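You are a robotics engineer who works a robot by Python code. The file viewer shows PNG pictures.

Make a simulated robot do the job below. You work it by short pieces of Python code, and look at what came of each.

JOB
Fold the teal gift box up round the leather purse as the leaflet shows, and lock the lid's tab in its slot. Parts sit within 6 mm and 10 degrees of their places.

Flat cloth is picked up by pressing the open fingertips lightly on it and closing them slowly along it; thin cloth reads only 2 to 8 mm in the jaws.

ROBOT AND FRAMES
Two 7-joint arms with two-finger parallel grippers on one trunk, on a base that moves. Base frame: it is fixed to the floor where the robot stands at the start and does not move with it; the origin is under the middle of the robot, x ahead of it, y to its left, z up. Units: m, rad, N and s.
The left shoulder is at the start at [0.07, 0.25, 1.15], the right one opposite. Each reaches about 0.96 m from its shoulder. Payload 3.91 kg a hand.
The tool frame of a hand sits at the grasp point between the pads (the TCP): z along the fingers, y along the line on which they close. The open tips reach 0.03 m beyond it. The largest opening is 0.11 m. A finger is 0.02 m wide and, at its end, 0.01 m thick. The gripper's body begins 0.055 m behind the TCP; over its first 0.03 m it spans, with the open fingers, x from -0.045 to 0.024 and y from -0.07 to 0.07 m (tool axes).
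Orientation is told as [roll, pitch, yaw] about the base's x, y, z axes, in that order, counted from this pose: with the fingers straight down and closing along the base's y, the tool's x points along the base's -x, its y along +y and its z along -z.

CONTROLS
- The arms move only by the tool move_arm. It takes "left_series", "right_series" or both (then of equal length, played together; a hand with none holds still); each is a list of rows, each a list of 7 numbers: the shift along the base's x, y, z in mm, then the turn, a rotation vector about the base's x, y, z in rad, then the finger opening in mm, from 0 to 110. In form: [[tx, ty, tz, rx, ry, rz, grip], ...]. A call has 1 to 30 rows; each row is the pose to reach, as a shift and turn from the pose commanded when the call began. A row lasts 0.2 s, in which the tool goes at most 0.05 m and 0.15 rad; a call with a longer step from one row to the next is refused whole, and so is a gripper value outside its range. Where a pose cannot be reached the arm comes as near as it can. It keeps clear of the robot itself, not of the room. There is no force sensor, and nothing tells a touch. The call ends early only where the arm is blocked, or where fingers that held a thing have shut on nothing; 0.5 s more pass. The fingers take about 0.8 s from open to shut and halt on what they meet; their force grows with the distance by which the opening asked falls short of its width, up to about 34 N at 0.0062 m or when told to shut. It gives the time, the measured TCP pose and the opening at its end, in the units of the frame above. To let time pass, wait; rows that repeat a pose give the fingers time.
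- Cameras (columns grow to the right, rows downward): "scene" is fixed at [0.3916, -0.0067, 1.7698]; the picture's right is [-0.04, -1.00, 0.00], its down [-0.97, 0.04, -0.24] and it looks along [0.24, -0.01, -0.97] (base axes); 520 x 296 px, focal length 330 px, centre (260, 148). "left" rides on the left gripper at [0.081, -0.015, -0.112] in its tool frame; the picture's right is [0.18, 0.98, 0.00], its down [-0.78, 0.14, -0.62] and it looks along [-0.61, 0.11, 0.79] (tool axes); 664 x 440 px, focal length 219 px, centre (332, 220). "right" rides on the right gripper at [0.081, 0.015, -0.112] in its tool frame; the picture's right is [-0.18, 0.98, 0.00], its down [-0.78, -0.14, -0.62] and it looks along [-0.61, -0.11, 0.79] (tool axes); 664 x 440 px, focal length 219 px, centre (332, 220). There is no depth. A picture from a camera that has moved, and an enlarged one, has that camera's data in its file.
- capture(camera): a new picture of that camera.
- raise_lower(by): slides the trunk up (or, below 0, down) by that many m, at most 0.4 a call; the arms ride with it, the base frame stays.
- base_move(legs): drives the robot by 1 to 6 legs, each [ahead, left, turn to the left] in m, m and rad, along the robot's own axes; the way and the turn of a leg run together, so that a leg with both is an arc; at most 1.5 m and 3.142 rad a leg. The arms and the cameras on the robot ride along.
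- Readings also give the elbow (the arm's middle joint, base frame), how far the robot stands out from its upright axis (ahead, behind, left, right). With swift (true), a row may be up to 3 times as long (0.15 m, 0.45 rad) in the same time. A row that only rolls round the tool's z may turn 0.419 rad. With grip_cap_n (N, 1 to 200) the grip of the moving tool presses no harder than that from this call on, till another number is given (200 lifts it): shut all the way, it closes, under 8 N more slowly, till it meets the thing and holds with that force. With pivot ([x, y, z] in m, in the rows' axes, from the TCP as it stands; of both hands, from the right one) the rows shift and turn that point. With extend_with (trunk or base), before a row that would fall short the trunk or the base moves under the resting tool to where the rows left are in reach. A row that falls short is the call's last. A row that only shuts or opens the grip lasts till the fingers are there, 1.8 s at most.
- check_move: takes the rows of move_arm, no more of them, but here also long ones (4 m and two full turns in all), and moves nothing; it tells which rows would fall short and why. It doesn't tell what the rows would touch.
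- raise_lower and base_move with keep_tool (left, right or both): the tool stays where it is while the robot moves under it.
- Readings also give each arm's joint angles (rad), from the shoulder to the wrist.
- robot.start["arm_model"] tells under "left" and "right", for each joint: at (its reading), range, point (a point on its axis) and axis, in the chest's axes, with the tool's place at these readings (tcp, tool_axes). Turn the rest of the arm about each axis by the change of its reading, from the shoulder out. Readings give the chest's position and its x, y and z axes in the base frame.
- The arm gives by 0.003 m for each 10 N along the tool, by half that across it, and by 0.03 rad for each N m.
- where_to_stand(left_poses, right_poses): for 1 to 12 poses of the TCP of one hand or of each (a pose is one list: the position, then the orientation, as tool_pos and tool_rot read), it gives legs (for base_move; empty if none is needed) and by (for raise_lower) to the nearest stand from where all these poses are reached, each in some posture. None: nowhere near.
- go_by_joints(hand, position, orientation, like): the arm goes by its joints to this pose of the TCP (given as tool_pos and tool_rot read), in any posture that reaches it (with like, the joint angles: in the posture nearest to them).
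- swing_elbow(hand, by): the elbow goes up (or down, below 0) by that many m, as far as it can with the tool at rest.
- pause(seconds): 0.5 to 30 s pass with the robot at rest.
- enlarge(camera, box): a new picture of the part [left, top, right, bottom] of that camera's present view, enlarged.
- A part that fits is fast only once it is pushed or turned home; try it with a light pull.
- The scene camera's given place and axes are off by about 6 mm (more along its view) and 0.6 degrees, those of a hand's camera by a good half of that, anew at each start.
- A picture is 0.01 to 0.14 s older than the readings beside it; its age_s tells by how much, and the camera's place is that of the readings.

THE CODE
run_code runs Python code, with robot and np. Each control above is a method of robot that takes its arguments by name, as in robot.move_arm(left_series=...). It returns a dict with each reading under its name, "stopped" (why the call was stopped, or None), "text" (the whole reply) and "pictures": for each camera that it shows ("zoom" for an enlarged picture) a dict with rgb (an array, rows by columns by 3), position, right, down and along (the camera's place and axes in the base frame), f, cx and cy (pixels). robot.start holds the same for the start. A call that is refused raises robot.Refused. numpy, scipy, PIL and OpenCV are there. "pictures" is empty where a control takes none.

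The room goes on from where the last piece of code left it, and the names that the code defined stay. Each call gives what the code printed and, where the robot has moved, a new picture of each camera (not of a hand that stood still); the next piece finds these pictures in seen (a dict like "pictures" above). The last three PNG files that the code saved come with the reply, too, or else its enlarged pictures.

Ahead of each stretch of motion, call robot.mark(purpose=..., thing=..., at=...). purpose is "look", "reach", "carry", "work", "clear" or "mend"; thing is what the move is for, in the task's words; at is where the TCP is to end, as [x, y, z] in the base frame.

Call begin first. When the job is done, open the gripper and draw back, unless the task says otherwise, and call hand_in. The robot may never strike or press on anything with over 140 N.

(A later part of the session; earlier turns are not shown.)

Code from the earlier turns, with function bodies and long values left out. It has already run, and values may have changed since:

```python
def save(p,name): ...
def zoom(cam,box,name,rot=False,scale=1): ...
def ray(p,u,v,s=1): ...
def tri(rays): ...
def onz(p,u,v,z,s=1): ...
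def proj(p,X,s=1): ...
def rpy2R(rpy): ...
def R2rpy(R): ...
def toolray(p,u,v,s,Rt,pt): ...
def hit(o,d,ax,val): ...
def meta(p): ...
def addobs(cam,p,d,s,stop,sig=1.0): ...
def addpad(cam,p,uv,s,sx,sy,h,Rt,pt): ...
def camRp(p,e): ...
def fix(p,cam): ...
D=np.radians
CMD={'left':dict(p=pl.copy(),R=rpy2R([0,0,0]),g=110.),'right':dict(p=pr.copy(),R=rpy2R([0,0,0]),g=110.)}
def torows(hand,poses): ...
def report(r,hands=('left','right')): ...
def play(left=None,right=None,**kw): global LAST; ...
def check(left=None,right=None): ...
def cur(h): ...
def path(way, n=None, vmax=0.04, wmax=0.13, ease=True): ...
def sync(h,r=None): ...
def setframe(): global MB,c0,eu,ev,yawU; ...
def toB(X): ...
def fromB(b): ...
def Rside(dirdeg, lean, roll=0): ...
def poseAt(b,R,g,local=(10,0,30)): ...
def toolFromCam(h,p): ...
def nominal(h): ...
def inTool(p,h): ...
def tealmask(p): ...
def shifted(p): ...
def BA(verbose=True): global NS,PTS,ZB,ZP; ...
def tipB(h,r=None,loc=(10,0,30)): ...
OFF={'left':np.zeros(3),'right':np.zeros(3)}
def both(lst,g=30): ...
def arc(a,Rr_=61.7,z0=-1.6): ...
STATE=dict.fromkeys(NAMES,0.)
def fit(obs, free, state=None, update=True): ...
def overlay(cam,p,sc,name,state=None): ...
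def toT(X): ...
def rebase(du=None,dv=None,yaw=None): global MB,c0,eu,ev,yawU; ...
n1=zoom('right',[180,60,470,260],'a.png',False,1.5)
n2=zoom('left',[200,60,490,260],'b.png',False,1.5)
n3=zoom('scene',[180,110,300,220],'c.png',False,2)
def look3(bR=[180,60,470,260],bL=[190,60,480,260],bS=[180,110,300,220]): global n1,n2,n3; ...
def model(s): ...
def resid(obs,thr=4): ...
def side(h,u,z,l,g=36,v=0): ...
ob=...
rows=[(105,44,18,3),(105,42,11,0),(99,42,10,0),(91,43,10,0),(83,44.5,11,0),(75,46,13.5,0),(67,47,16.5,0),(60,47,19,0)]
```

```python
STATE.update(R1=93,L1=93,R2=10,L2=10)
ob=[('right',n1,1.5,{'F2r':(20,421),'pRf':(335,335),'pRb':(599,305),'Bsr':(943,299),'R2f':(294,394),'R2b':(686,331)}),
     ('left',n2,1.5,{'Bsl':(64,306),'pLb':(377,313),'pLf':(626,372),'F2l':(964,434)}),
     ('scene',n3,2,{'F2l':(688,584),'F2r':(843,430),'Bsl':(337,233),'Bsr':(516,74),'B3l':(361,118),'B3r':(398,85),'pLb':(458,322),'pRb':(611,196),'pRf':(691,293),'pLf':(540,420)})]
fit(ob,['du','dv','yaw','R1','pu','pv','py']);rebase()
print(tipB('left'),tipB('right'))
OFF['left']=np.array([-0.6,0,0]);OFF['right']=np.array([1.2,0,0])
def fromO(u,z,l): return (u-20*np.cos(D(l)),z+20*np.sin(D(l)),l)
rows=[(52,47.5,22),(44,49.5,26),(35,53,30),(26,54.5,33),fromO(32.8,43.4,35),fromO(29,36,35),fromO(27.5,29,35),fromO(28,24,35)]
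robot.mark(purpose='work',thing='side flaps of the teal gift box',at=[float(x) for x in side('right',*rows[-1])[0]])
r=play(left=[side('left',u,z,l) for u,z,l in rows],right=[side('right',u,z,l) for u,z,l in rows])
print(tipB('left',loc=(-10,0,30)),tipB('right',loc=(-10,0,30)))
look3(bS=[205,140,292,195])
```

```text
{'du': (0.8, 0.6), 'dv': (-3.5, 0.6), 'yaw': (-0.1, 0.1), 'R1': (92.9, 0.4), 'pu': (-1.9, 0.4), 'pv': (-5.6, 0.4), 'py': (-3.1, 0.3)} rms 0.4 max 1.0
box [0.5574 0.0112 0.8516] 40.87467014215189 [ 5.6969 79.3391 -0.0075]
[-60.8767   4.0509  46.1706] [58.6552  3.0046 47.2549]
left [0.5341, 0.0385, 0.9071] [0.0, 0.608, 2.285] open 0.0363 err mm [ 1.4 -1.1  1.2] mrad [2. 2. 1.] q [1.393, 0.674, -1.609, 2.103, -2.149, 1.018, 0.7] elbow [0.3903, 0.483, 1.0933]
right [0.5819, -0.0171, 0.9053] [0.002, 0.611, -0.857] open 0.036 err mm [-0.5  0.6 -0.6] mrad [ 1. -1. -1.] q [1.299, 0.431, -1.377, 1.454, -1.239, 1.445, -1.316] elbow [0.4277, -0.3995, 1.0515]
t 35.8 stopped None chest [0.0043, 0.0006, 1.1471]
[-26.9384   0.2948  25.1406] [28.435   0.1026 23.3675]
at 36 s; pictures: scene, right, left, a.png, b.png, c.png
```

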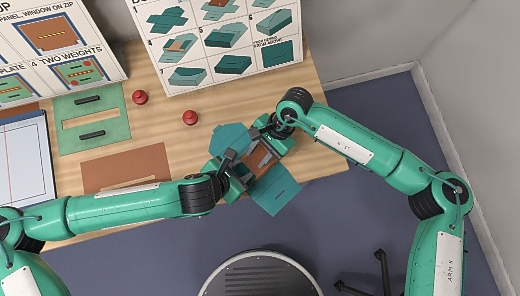

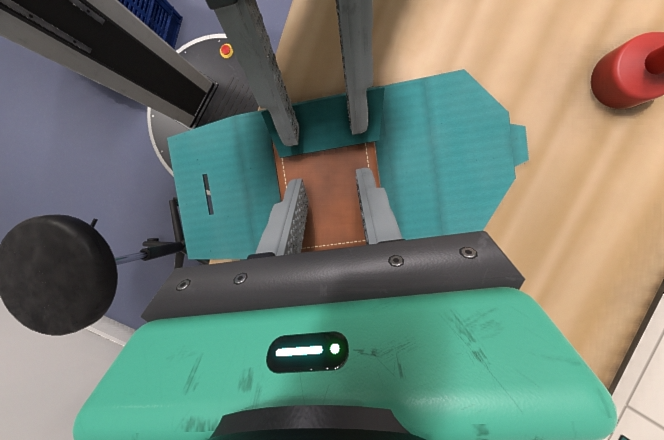

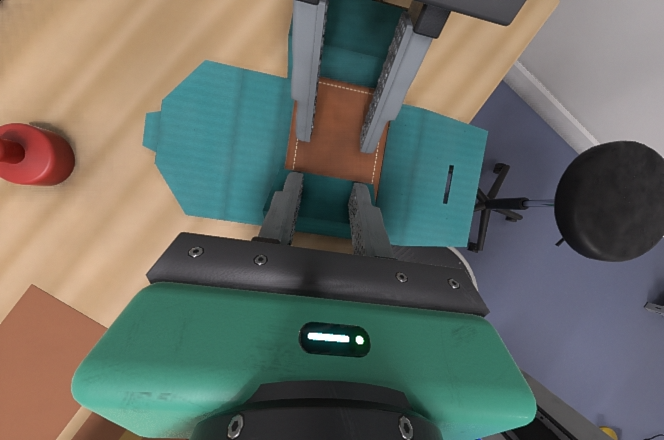

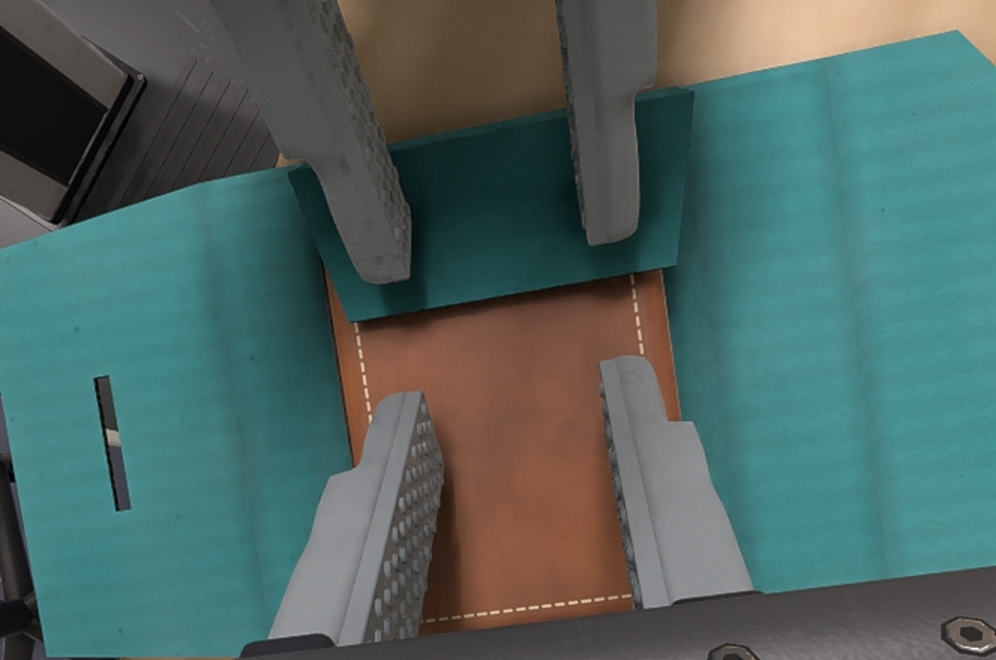

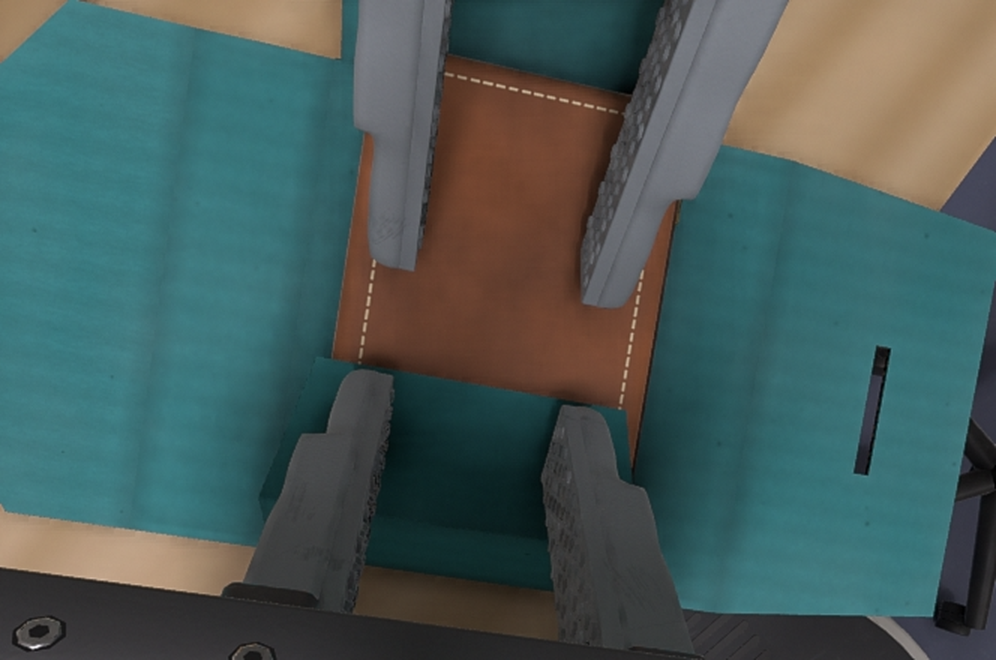

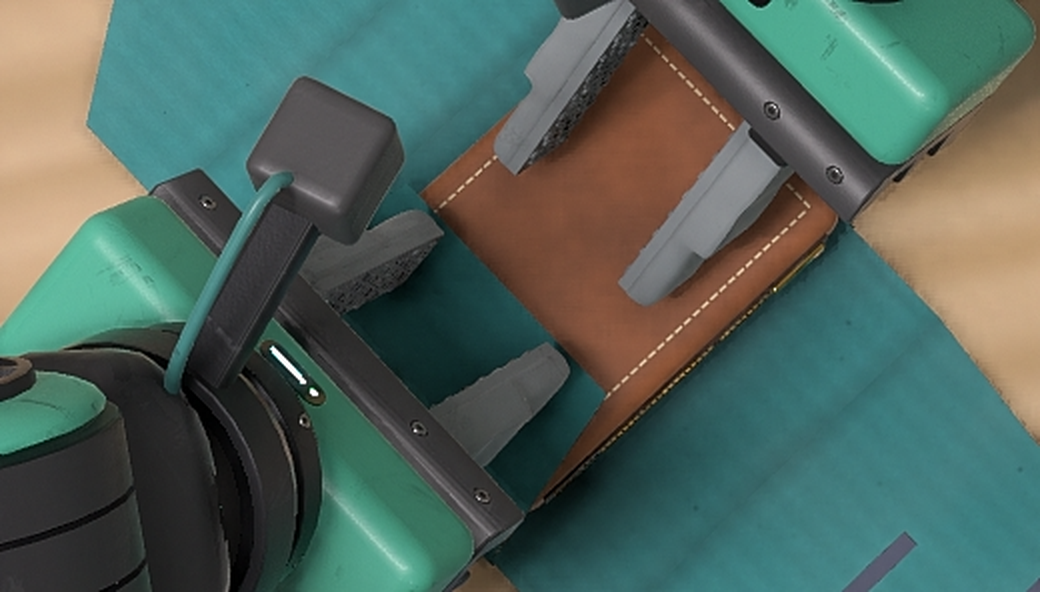

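```python
n2b=zoom('left',[240,0,440,130],'a.png',False,1.5)
n3b=zoom('scene',[180,110,300,220],'b.png',False,2)
STATE.update(L1=108,L2=80,R1=70,R2=20,du=8)
ob=[('right',n1,1.5,{'L1f':(288,171),'L1b':(694,92),'L2f':(349,322),'L2b':(676,264),'Bsl':(958,30),'Fsbl':(93,378),'Fsar':(131,509),'F2r':(48,657)}),
     ('left',n2,1.5,{'L2b':(317,356),'L2f':(624,409),'L1b':(258,497),'R0b':(341,58),'Bsr':(68,1),'F2l':(932,616),'Fsbr':(891,348),'Fsal':(854,473),'Bsl':(3,511)})]
fit(ob,['du','dv','yaw','L1','L2'])
overlay('left',n2b,1.5,'c.png')
```

```text
{'du': (7.2, 0.8), 'dv': (-0.3, 0.7), 'yaw': (-0.1, 0.1), 'L1': (121.4, 0.6), 'L2': (63.6, 1.7)} rms 0.52 max 1.5
at 36 s; pictures: a.png, b.png, c.png
```

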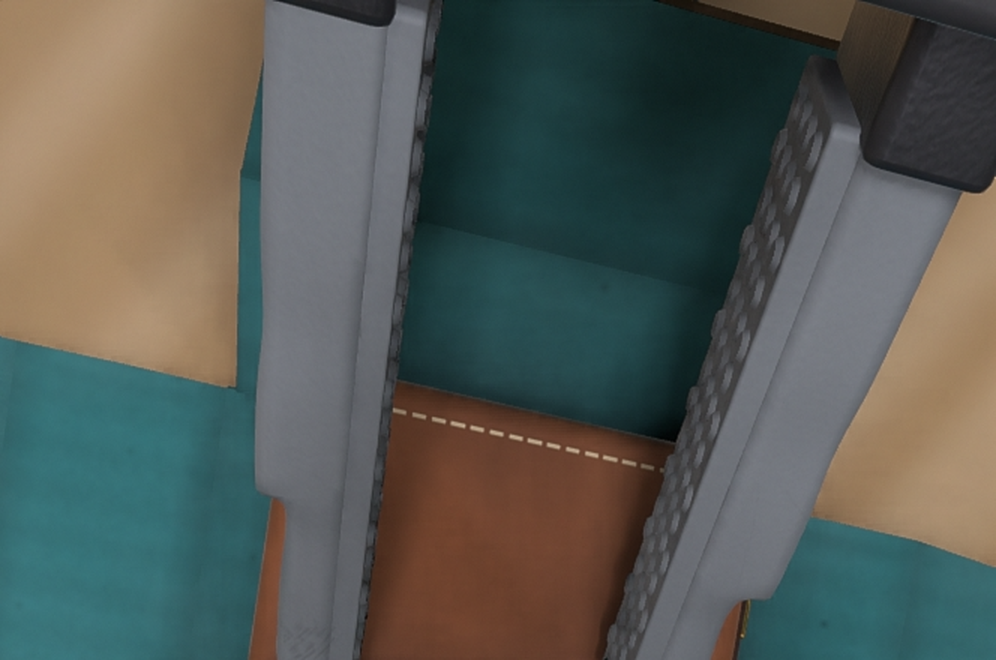

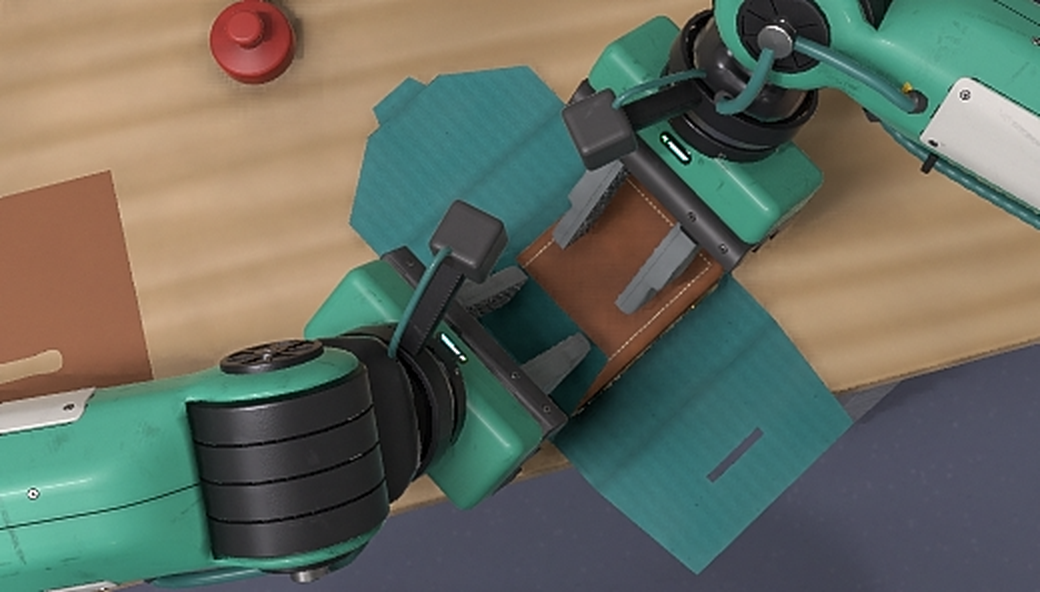

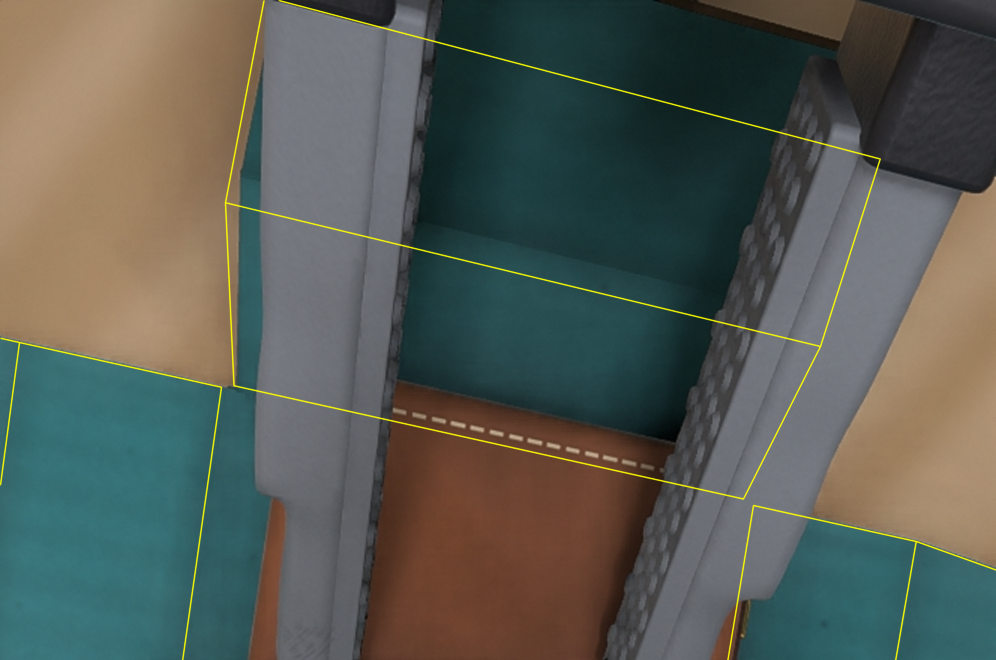

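```python
rebase()
q=fix(n2b,'left')
def onv(q,uv,v,s,ax=1):
    o,d=ray(q,*uv,s);o=toB(o);d=MB.T@d;return o+d*(v-o[ax])/d[ax]
print('R1b',onv(q,(241,172),45.3,1.5),'R0b',onv(q,(237,388),45.3,1.5))
for r1 in(55,58,61,64,67):
  for r2 in (5,10,15):
    s=dict(STATE);s.update(R1=r1,R2=r2);M=model(s)
    a,b=proj(q,fromB(M['R2b']),1.5),proj(q,fromB(M['R2f']),1.5)
    print(r1,r2,np.round(proj(q,fromB(M['R1b']),1.5)),round(np.interp(760,[a[0],b[0]],[a[1],b[1]])))
for uv in[(400,410),(660,468)]: print('stitchR',toB(onz(q,*uv,ZB+.0183,1.5)))
for uv in[(405,381),(670,441)]: print('edgeR',toB(onz(q,*uv,ZB+.017,1.5)))
q=fix(n1,'right')
for uv in[(357,330),(634,280),(425,621),(628,596)]: print('stitch',toB(onz(q,*uv,ZB+.0183,1.5)))
q=fix(n3,'scene')
for uv in[(811,208),(437,210),(608,396)]: print('stitch',toB(onz(q,*uv,ZB+.0183,2)))
overlay('right',n1,1.5,'a.png');overlay('left',n2,1.5,'b.png')
print(tipB('left',loc=(-10,0,30)),tipB('right',loc=(-10,0,30)))
```

```text
box [0.5618 0.0056 0.8516] 40.782741176380995 [12.1411 82.4992 -0.0075]
R1b [84.9263 45.3    19.2577] R0b [65.9417 45.3    -3.6759]
55 5 [234. 173.] -17
55 10 [234. 173.] -6
55 15 [234. 173.] 9
58 5 [232. 177.] -6
58 10 [232. 177.] 7
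58 15 [232. 177.] 23
61 5 [231. 183.] 6
61 10 [231. 183.] 21
61 15 [231. 183.] 40
64 5 [229. 189.] 21
64 10 [229. 189.] 38
64 15 [229. 189.] 58
67 5 [227. 195.] 38
67 10 [227. 195.] 57
67 15 [227. 195.] 79
stitchR [56.3817 16.5733 18.3075]
stitchR [ 56.4111 -25.6299  18.3075]
edgeR [61.5866 16.5117 17.0075]
edgeR [ 61.6119 -26.8168  17.0075]
stitch [-14.9208 -37.0239  18.3075]
stitch [-15.2431  28.4125  18.3075]
stitch [ 55.7808 -31.3002  18.3075]
stitch [55.972  17.3232 18.3075]
stitch [ 56.1552 -37.5884  18.3075]
stitch [-14.2558  28.1568  18.3075]
stitch [-15.3324 -37.187   18.3075]
[-34.1095   0.5604  25.1406] [21.2641  0.457  23.3675]
at 36 s; pictures: a.png, b.png
```

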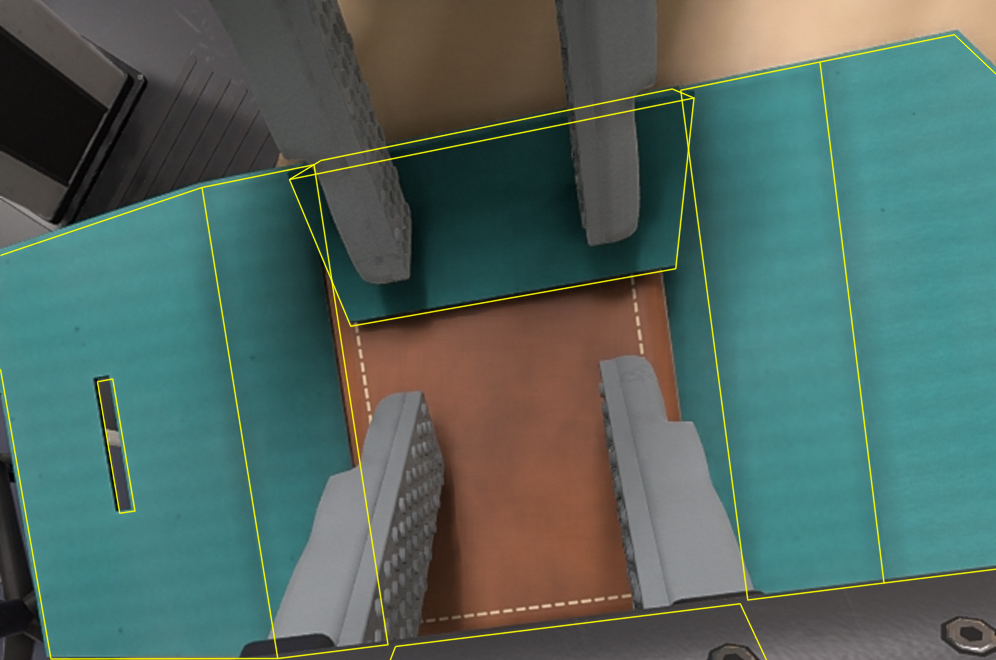

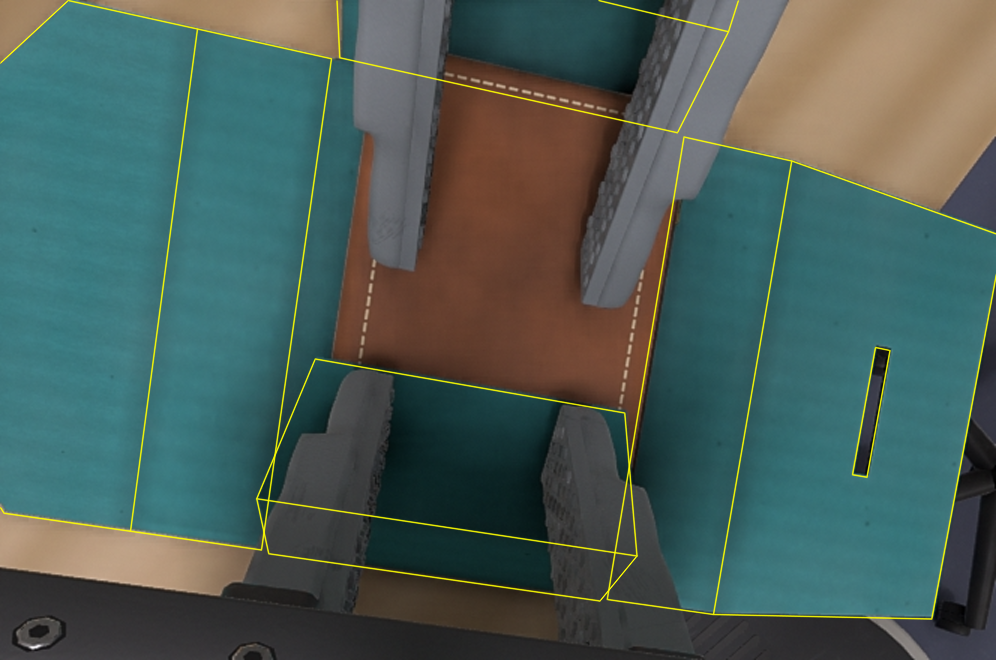

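```python
def cmdB(h,loc=(10,0,30)): return toB(CMD[h]['p']+CMD[h]['R']@np.array(loc)/1000)
def rel(h,ds,g=None):
    c=CMD[h];return [(c['p']+MB@np.array(d,float)/1000,c['R'],c['g'] if g is None else g) for d in ds]
robot.mark(purpose='work',thing='left side flap of the teal gift box',at=[float(x) for x in rel('left',[(-20,0,0)])[0][0]])
r=play(right=rel('right',[(0,0,-4),(0,0,-7),(0,0,-7),(0,0,-7),(0,0,-7)]),left=rel('left',[(0,0,0),(0,0,0),(-3,0,0),(-7,0,0),(-10,0,0)]))
print(tipB('left',loc=(-10,0,30)),tipB('right',loc=(-10,0,30)))
look3(bS=[205,140,292,195])
```

```text
left [0.5284, 0.0461, 0.9081] [-0.003, 0.617, 2.285] open 0.0363 err mm [ 2.2 -1.1  2.2] mrad [-3. -6.  3.] q [1.389, 0.702, -1.607, 2.129, -2.159, 1.016, 0.702] elbow [0.3826, 0.4925, 1.09]
right [0.5824, -0.0166, 0.8999] [0.005, 0.614, -0.856] open 0.0354 err mm [0.  1.1 1. ] mrad [ 5. -1. -1.] q [1.292, 0.429, -1.379, 1.447, -1.243, 1.442, -1.326] elbow [0.4286, -0.4011, 1.0481]
t 37.0 stopped None chest [0.0039, 0.0007, 1.1471]
[-43.315    1.2993  26.2223] [21.1211  1.2429 17.995 ]
at 37 s; pictures: scene, right, left, a.png, b.png, c.png
```

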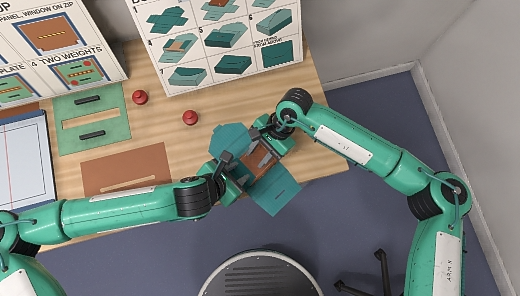

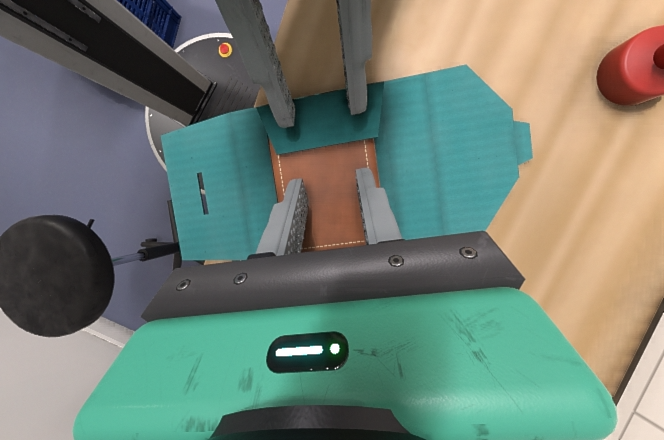

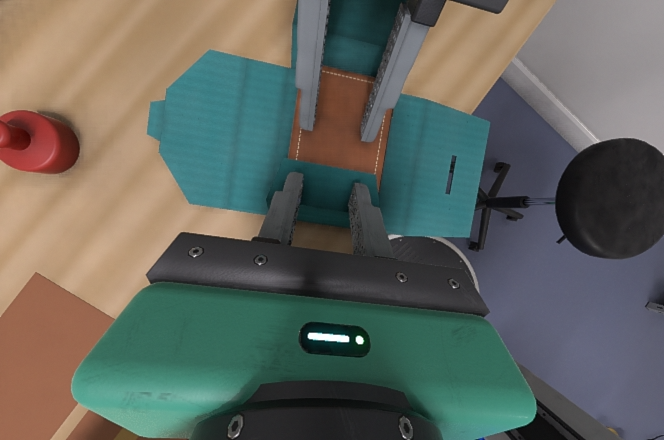

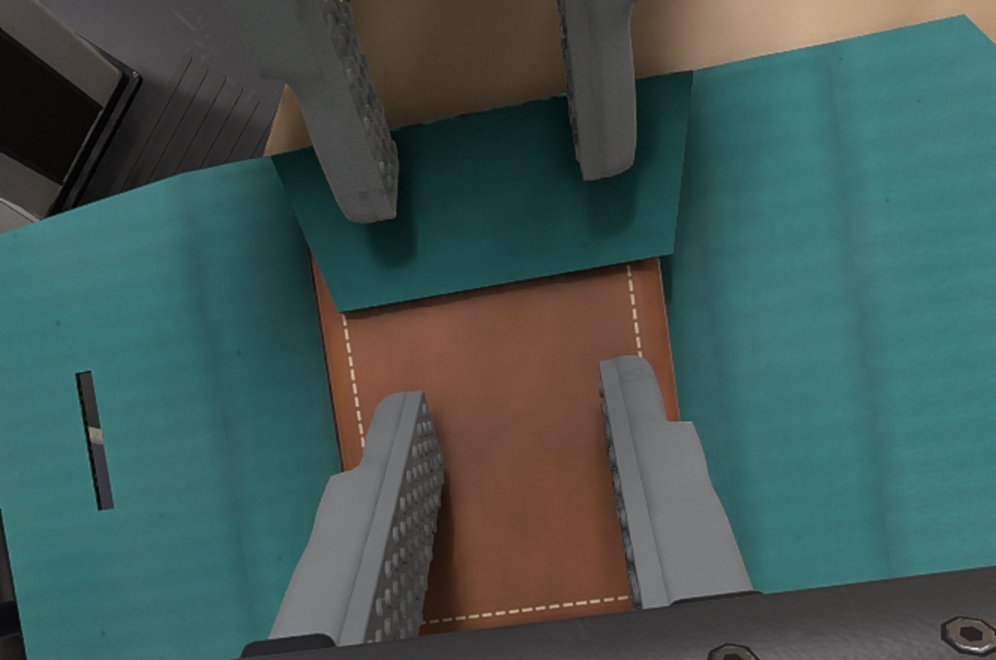

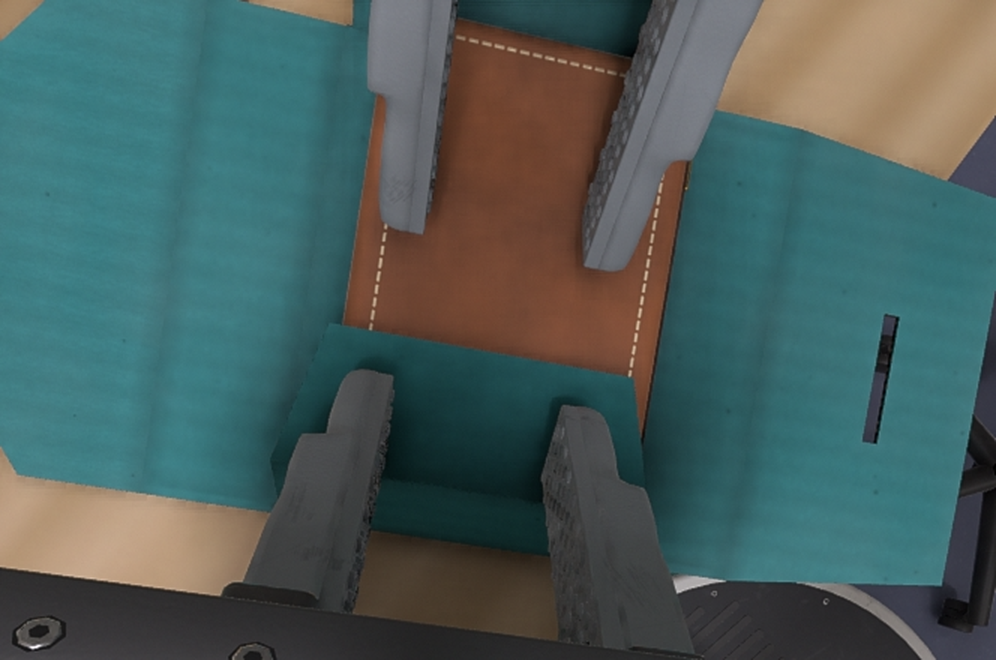

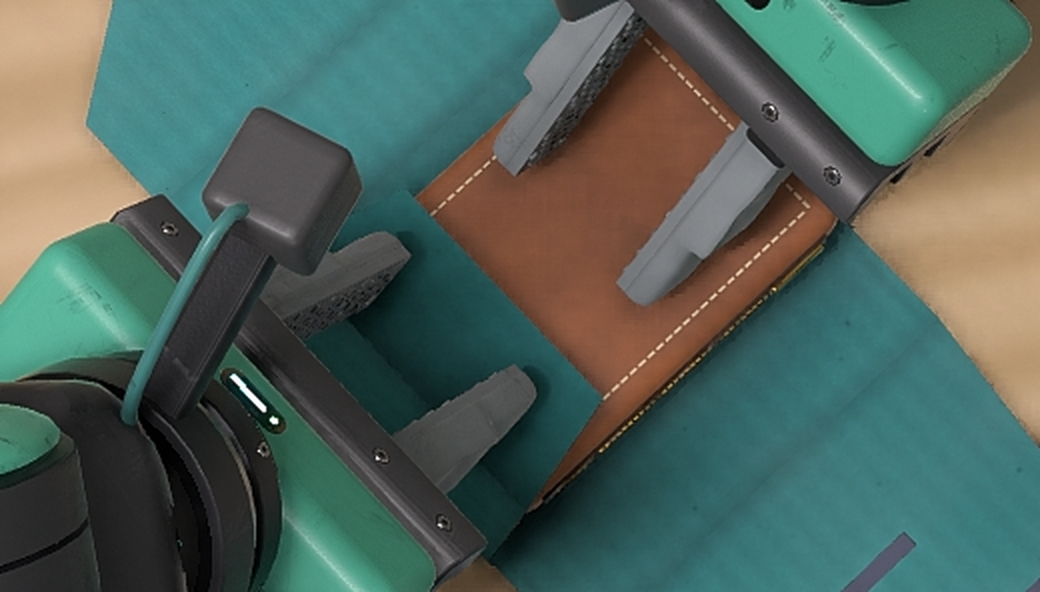

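```python
OFF['left']=np.array([-0.8,0,-0.5]);OFF['right']=np.array([0.8,0,0])
rows=[(19,20.5,37,24),(10,21,41,8),(0,20.3,45,0),(-8,19.5,45,0),(-13,19.3,45,0),(-18,19.3,45,0),(-23,19.3,45,0)]
r=play(right=[side('right',*fromO(u,z,l),g) for u,z,l,g in rows])
print(tipB('left',loc=(-10,0,30)),tipB('right',loc=(-10,0,30)))
look3(bS=[205,140,292,195])
```

```text
right [0.5537, 0.0141, 0.8984] [0.003, 0.781, -0.854] open 0.0001 err mm [-2.8  2.4 -0.8] mrad [-2. -4.  3.] q [1.22, 0.407, -1.333, 1.457, -1.15, 1.405, -1.328] elbow [0.4234, -0.3917, 1.0212]
t 38.9 stopped None chest [0.0043, 0.0009, 1.147]
[-45.2477   0.3895  24.3765] [-25.7781  -0.5382  18.4305]
at 39 s; pictures: scene, right, a.png, b.png, c.png
```

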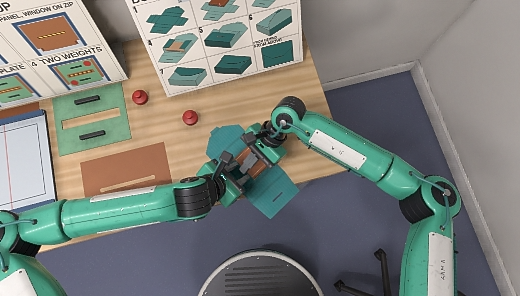

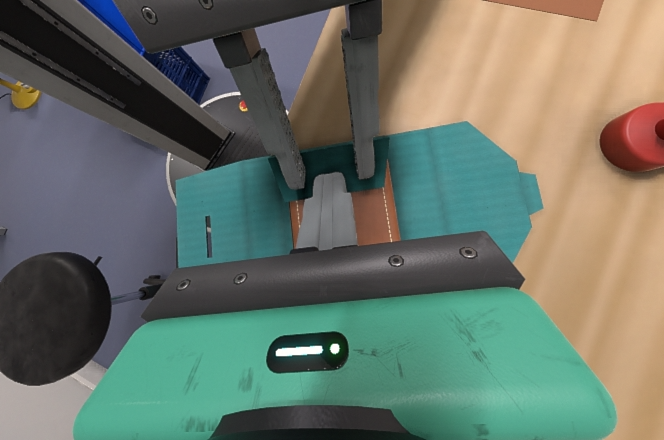

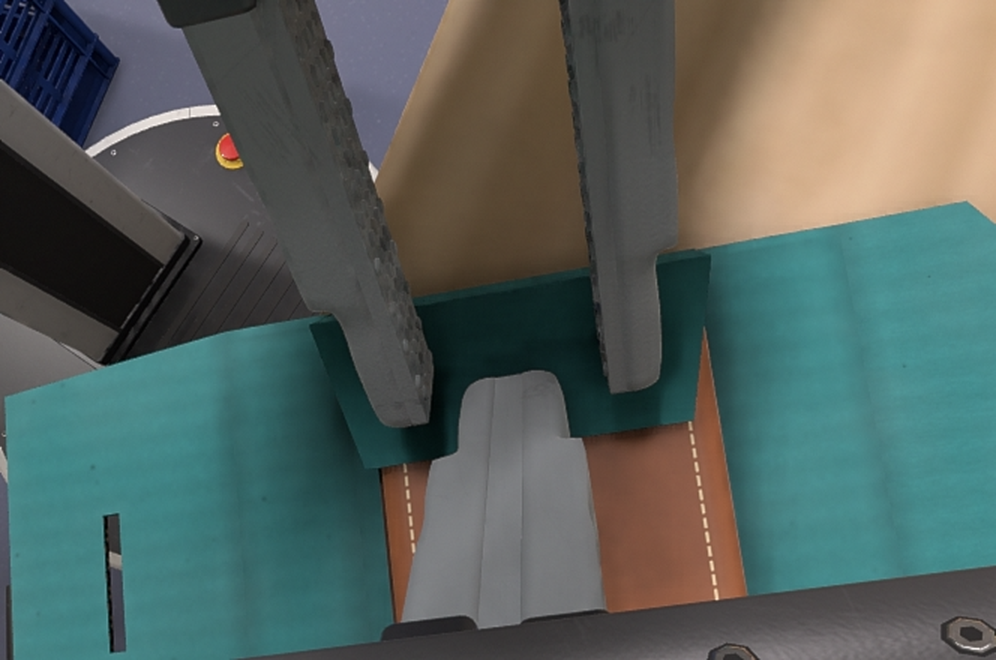

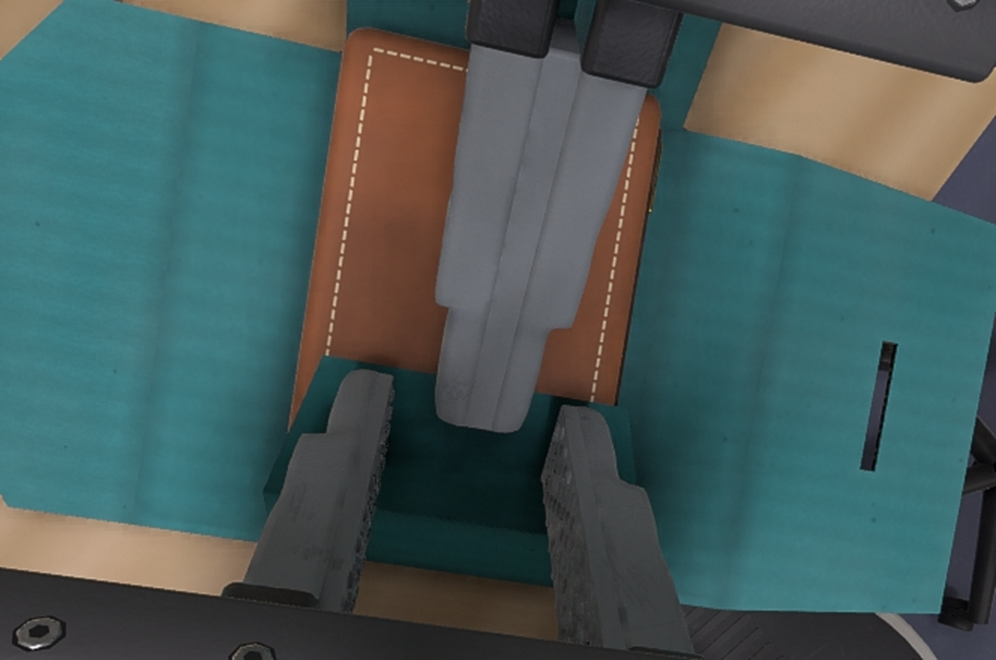

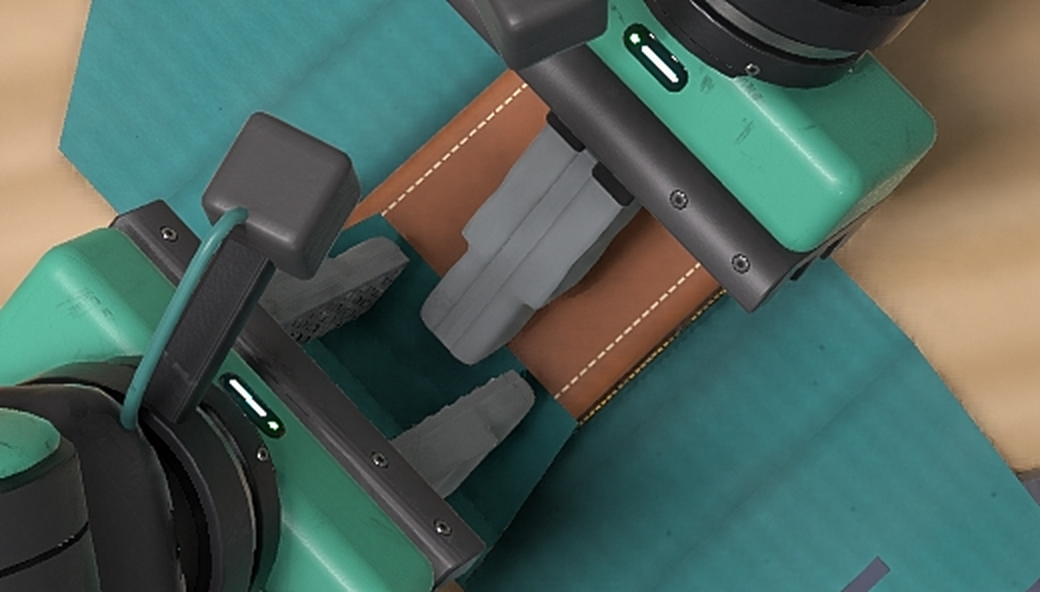

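```python
STATE.update(pu=5,pv=3,py=0)
ob=[('right',n1,1.5,{'L1f':(309,327),'L1b':(711,257),'L2f':(366,468),'L2b':(693,420),'Bsl':(966,201),'Fsbl':(103,515),'Fsar':(126,651),'F2l':(5,397)}),
     ('left',n2,1.5,{'L2b':(321,355),'L2f':(629,407),'L1b':(262,494),'R0f':(685,130),'F2l':(939,613),'Fsbr':(897,344),'Fsal':(860,469),'Bsl':(8,506),'pRb':(372,49)})]
fit(ob,['du','dv','yaw','L1','L2','pu','pv']);rebase()
print(tipB('left',loc=(-10,0,30)),tipB('right',loc=(-10,0,30)),cmdB('left',(-10,0,30)),cmdB('right',(-10,0,30)))
q=fix(n2,'left')
for uv in[(372,49),(328,350),(637,122),(593,398)]: print('stitch',toB(onz(q,*uv,ZB+.0183,1.5)))
M=model(STATE);print(M['L1f'],M['L2f'])
overlay('left',n2,1.5,'b.png')
z=zoom('right',[255,125,365,215],'a.png',False,1.5)
```

```text
{'du': (-10.6, 0.7), 'dv': (0.3, 0.7), 'yaw': (-0.0, 0.1), 'L1': (121.1, 0.6), 'L2': (67.9, 1.7), 'pu': (5.4, 0.6), 'pv': (4.0, 0.5)} rms 0.52 max 2.1
box [0.5551 0.0138 0.8516] 40.75145243092914 [ 2.6496 77.6608 -0.0075]
[-34.5981   0.0774  24.3765] [-15.1281  -0.8397  18.4305] [-35.121   -0.0495  24.    ] [-11.5503  -0.2995  19.3   ]
stitch [56.6288 36.2665 18.3075]
stitch [-13.5282  36.2917  18.3075]
stitch [ 53.5357 -28.5602  18.3075]
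stitch [-13.8345 -28.8003  18.3075]
[-49.1119 -45.3     25.173 ] [-15.5304 -37.3     19.8553]
at 39 s; pictures: b.png, a.png
```

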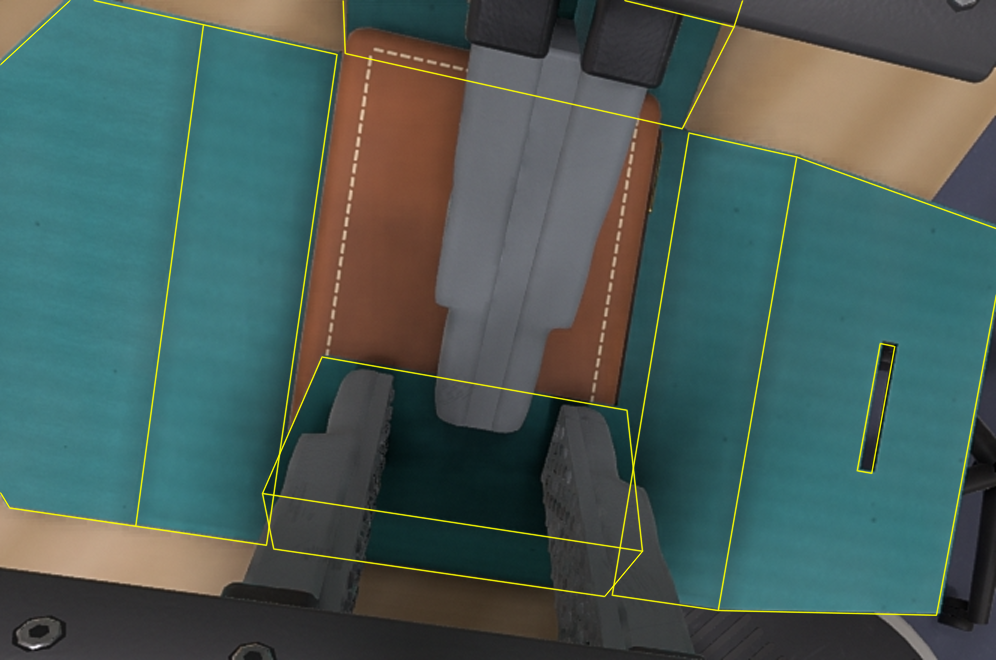

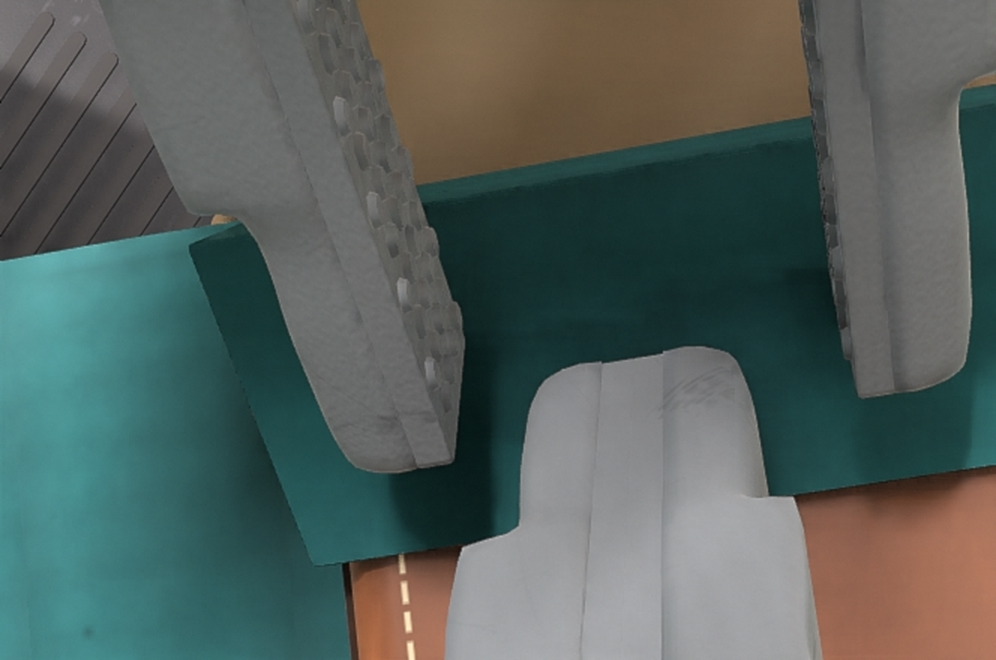

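```python
OFF['left']=np.array([0,0,0.])
sR=rel('right',[(0,0,-2.5)]*9)
sL=[cur('left')]+[side('left',u,z,l) for u,z,l in[fromO(37,29,35),fromO(48,34,34),fromO(66,34,31),fromO(84,26,27),(71,20,23),(69,12,22),(68,8.5,22)]]
r=play(left=sL,right=sR[:len(sL)])
print(tipB('left'),tipB('right',loc=(-10,0,30)))
look3(bS=[205,140,292,195])
```

```text
left [0.4987, 0.0794, 0.8853] [-0.003, 0.38, 2.283] open 0.0363 err mm [ 1.4 -1.5  1.1] mrad [5. 0. 2.] q [1.433, 0.71, -1.663, 2.143, -1.99, 1.164, 0.648] elbow [0.3834, 0.4936, 1.1027]
right [0.554, 0.014, 0.898] [0.003, 0.787, -0.856] open 0.0001 err mm [-2.5  2.3  1.3] mrad [ 3. -1.  1.] q [1.218, 0.405, -1.332, 1.454, -1.148, 1.405, -1.332] elbow [0.4265, -0.3908, 1.0213]
t 40.8 stopped None chest [0.004, 0.0007, 1.1469]
[-66.067    0.2189   9.526 ] [-15.0263  -0.6503  18.1151]
at 41 s; pictures: scene, left, a.png, b.png, c.png
```

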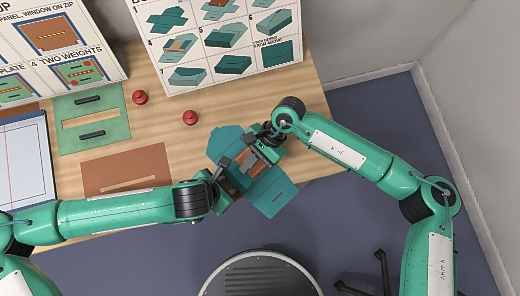

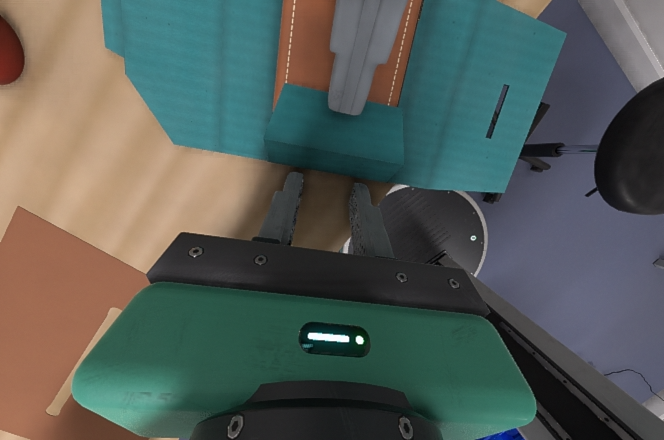

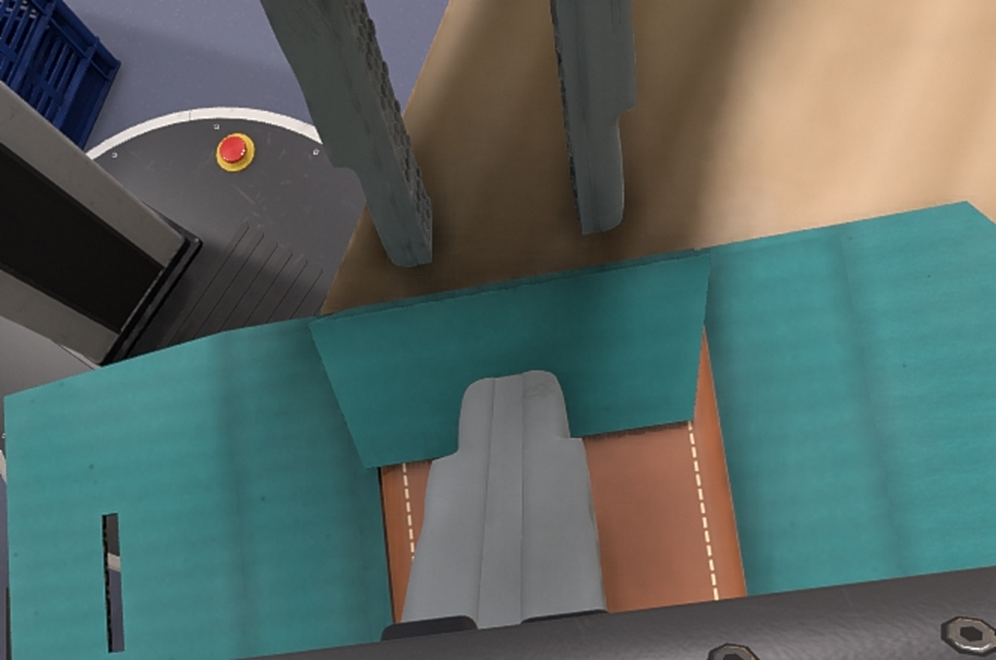

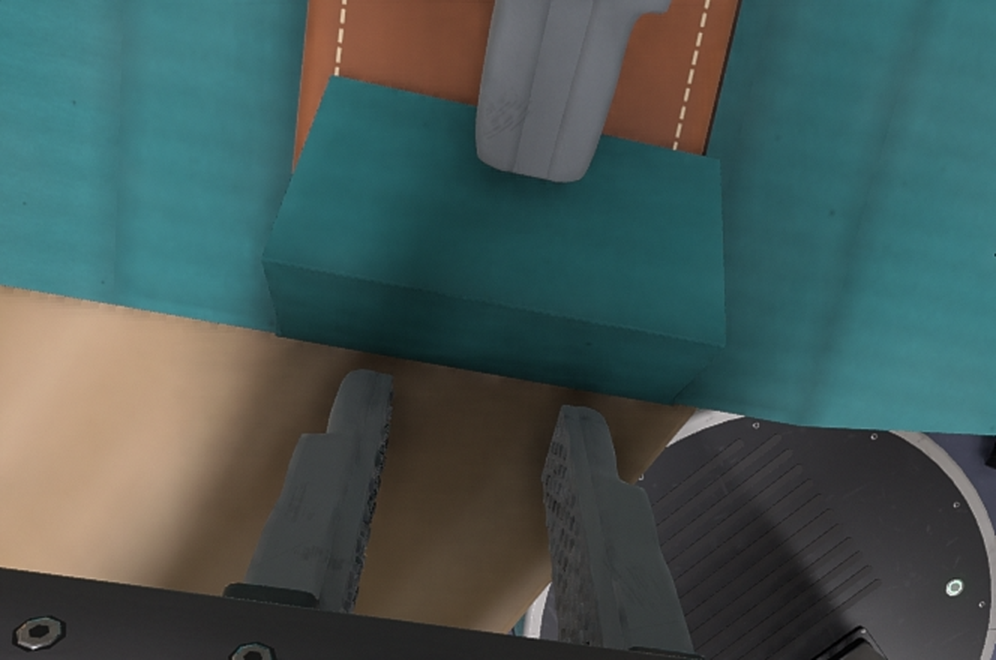

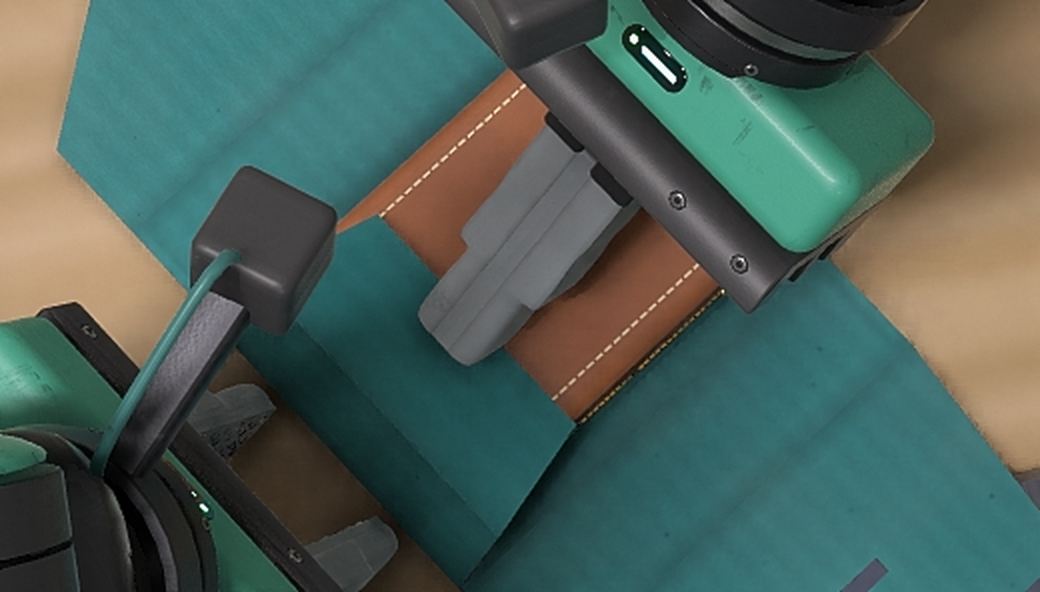

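```python
r=play(right=rel('right',[(-1.5,0,2),(-5,0,2.3),(-9,0,2.3),(-13,0,2.3),(-17,0,2.3),(-20.5,0,2.3),(-22.5,0,2.3)]))
print(tipB('left'),tipB('right',loc=(-10,0,30)))
look3(bL=[190,20,480,220],bS=[205,140,292,195])
```

```text
right [0.5402, 0.03, 0.8987] [0.002, 0.783, -0.856] open 0.0001 err mm [-1.7  1.3 -0.3] mrad [-1. -3.  2.] q [1.215, 0.391, -1.34, 1.496, -1.166, 1.375, -1.285] elbow [0.4254, -0.3837, 1.0206]
t 42.5 stopped None chest [0.0041, 0.001, 1.1469]
[-66.9946   2.2063   8.426 ] [-36.0422  -0.6896  18.7585]
at 43 s; pictures: scene, right, a.png, b.png, c.png
```

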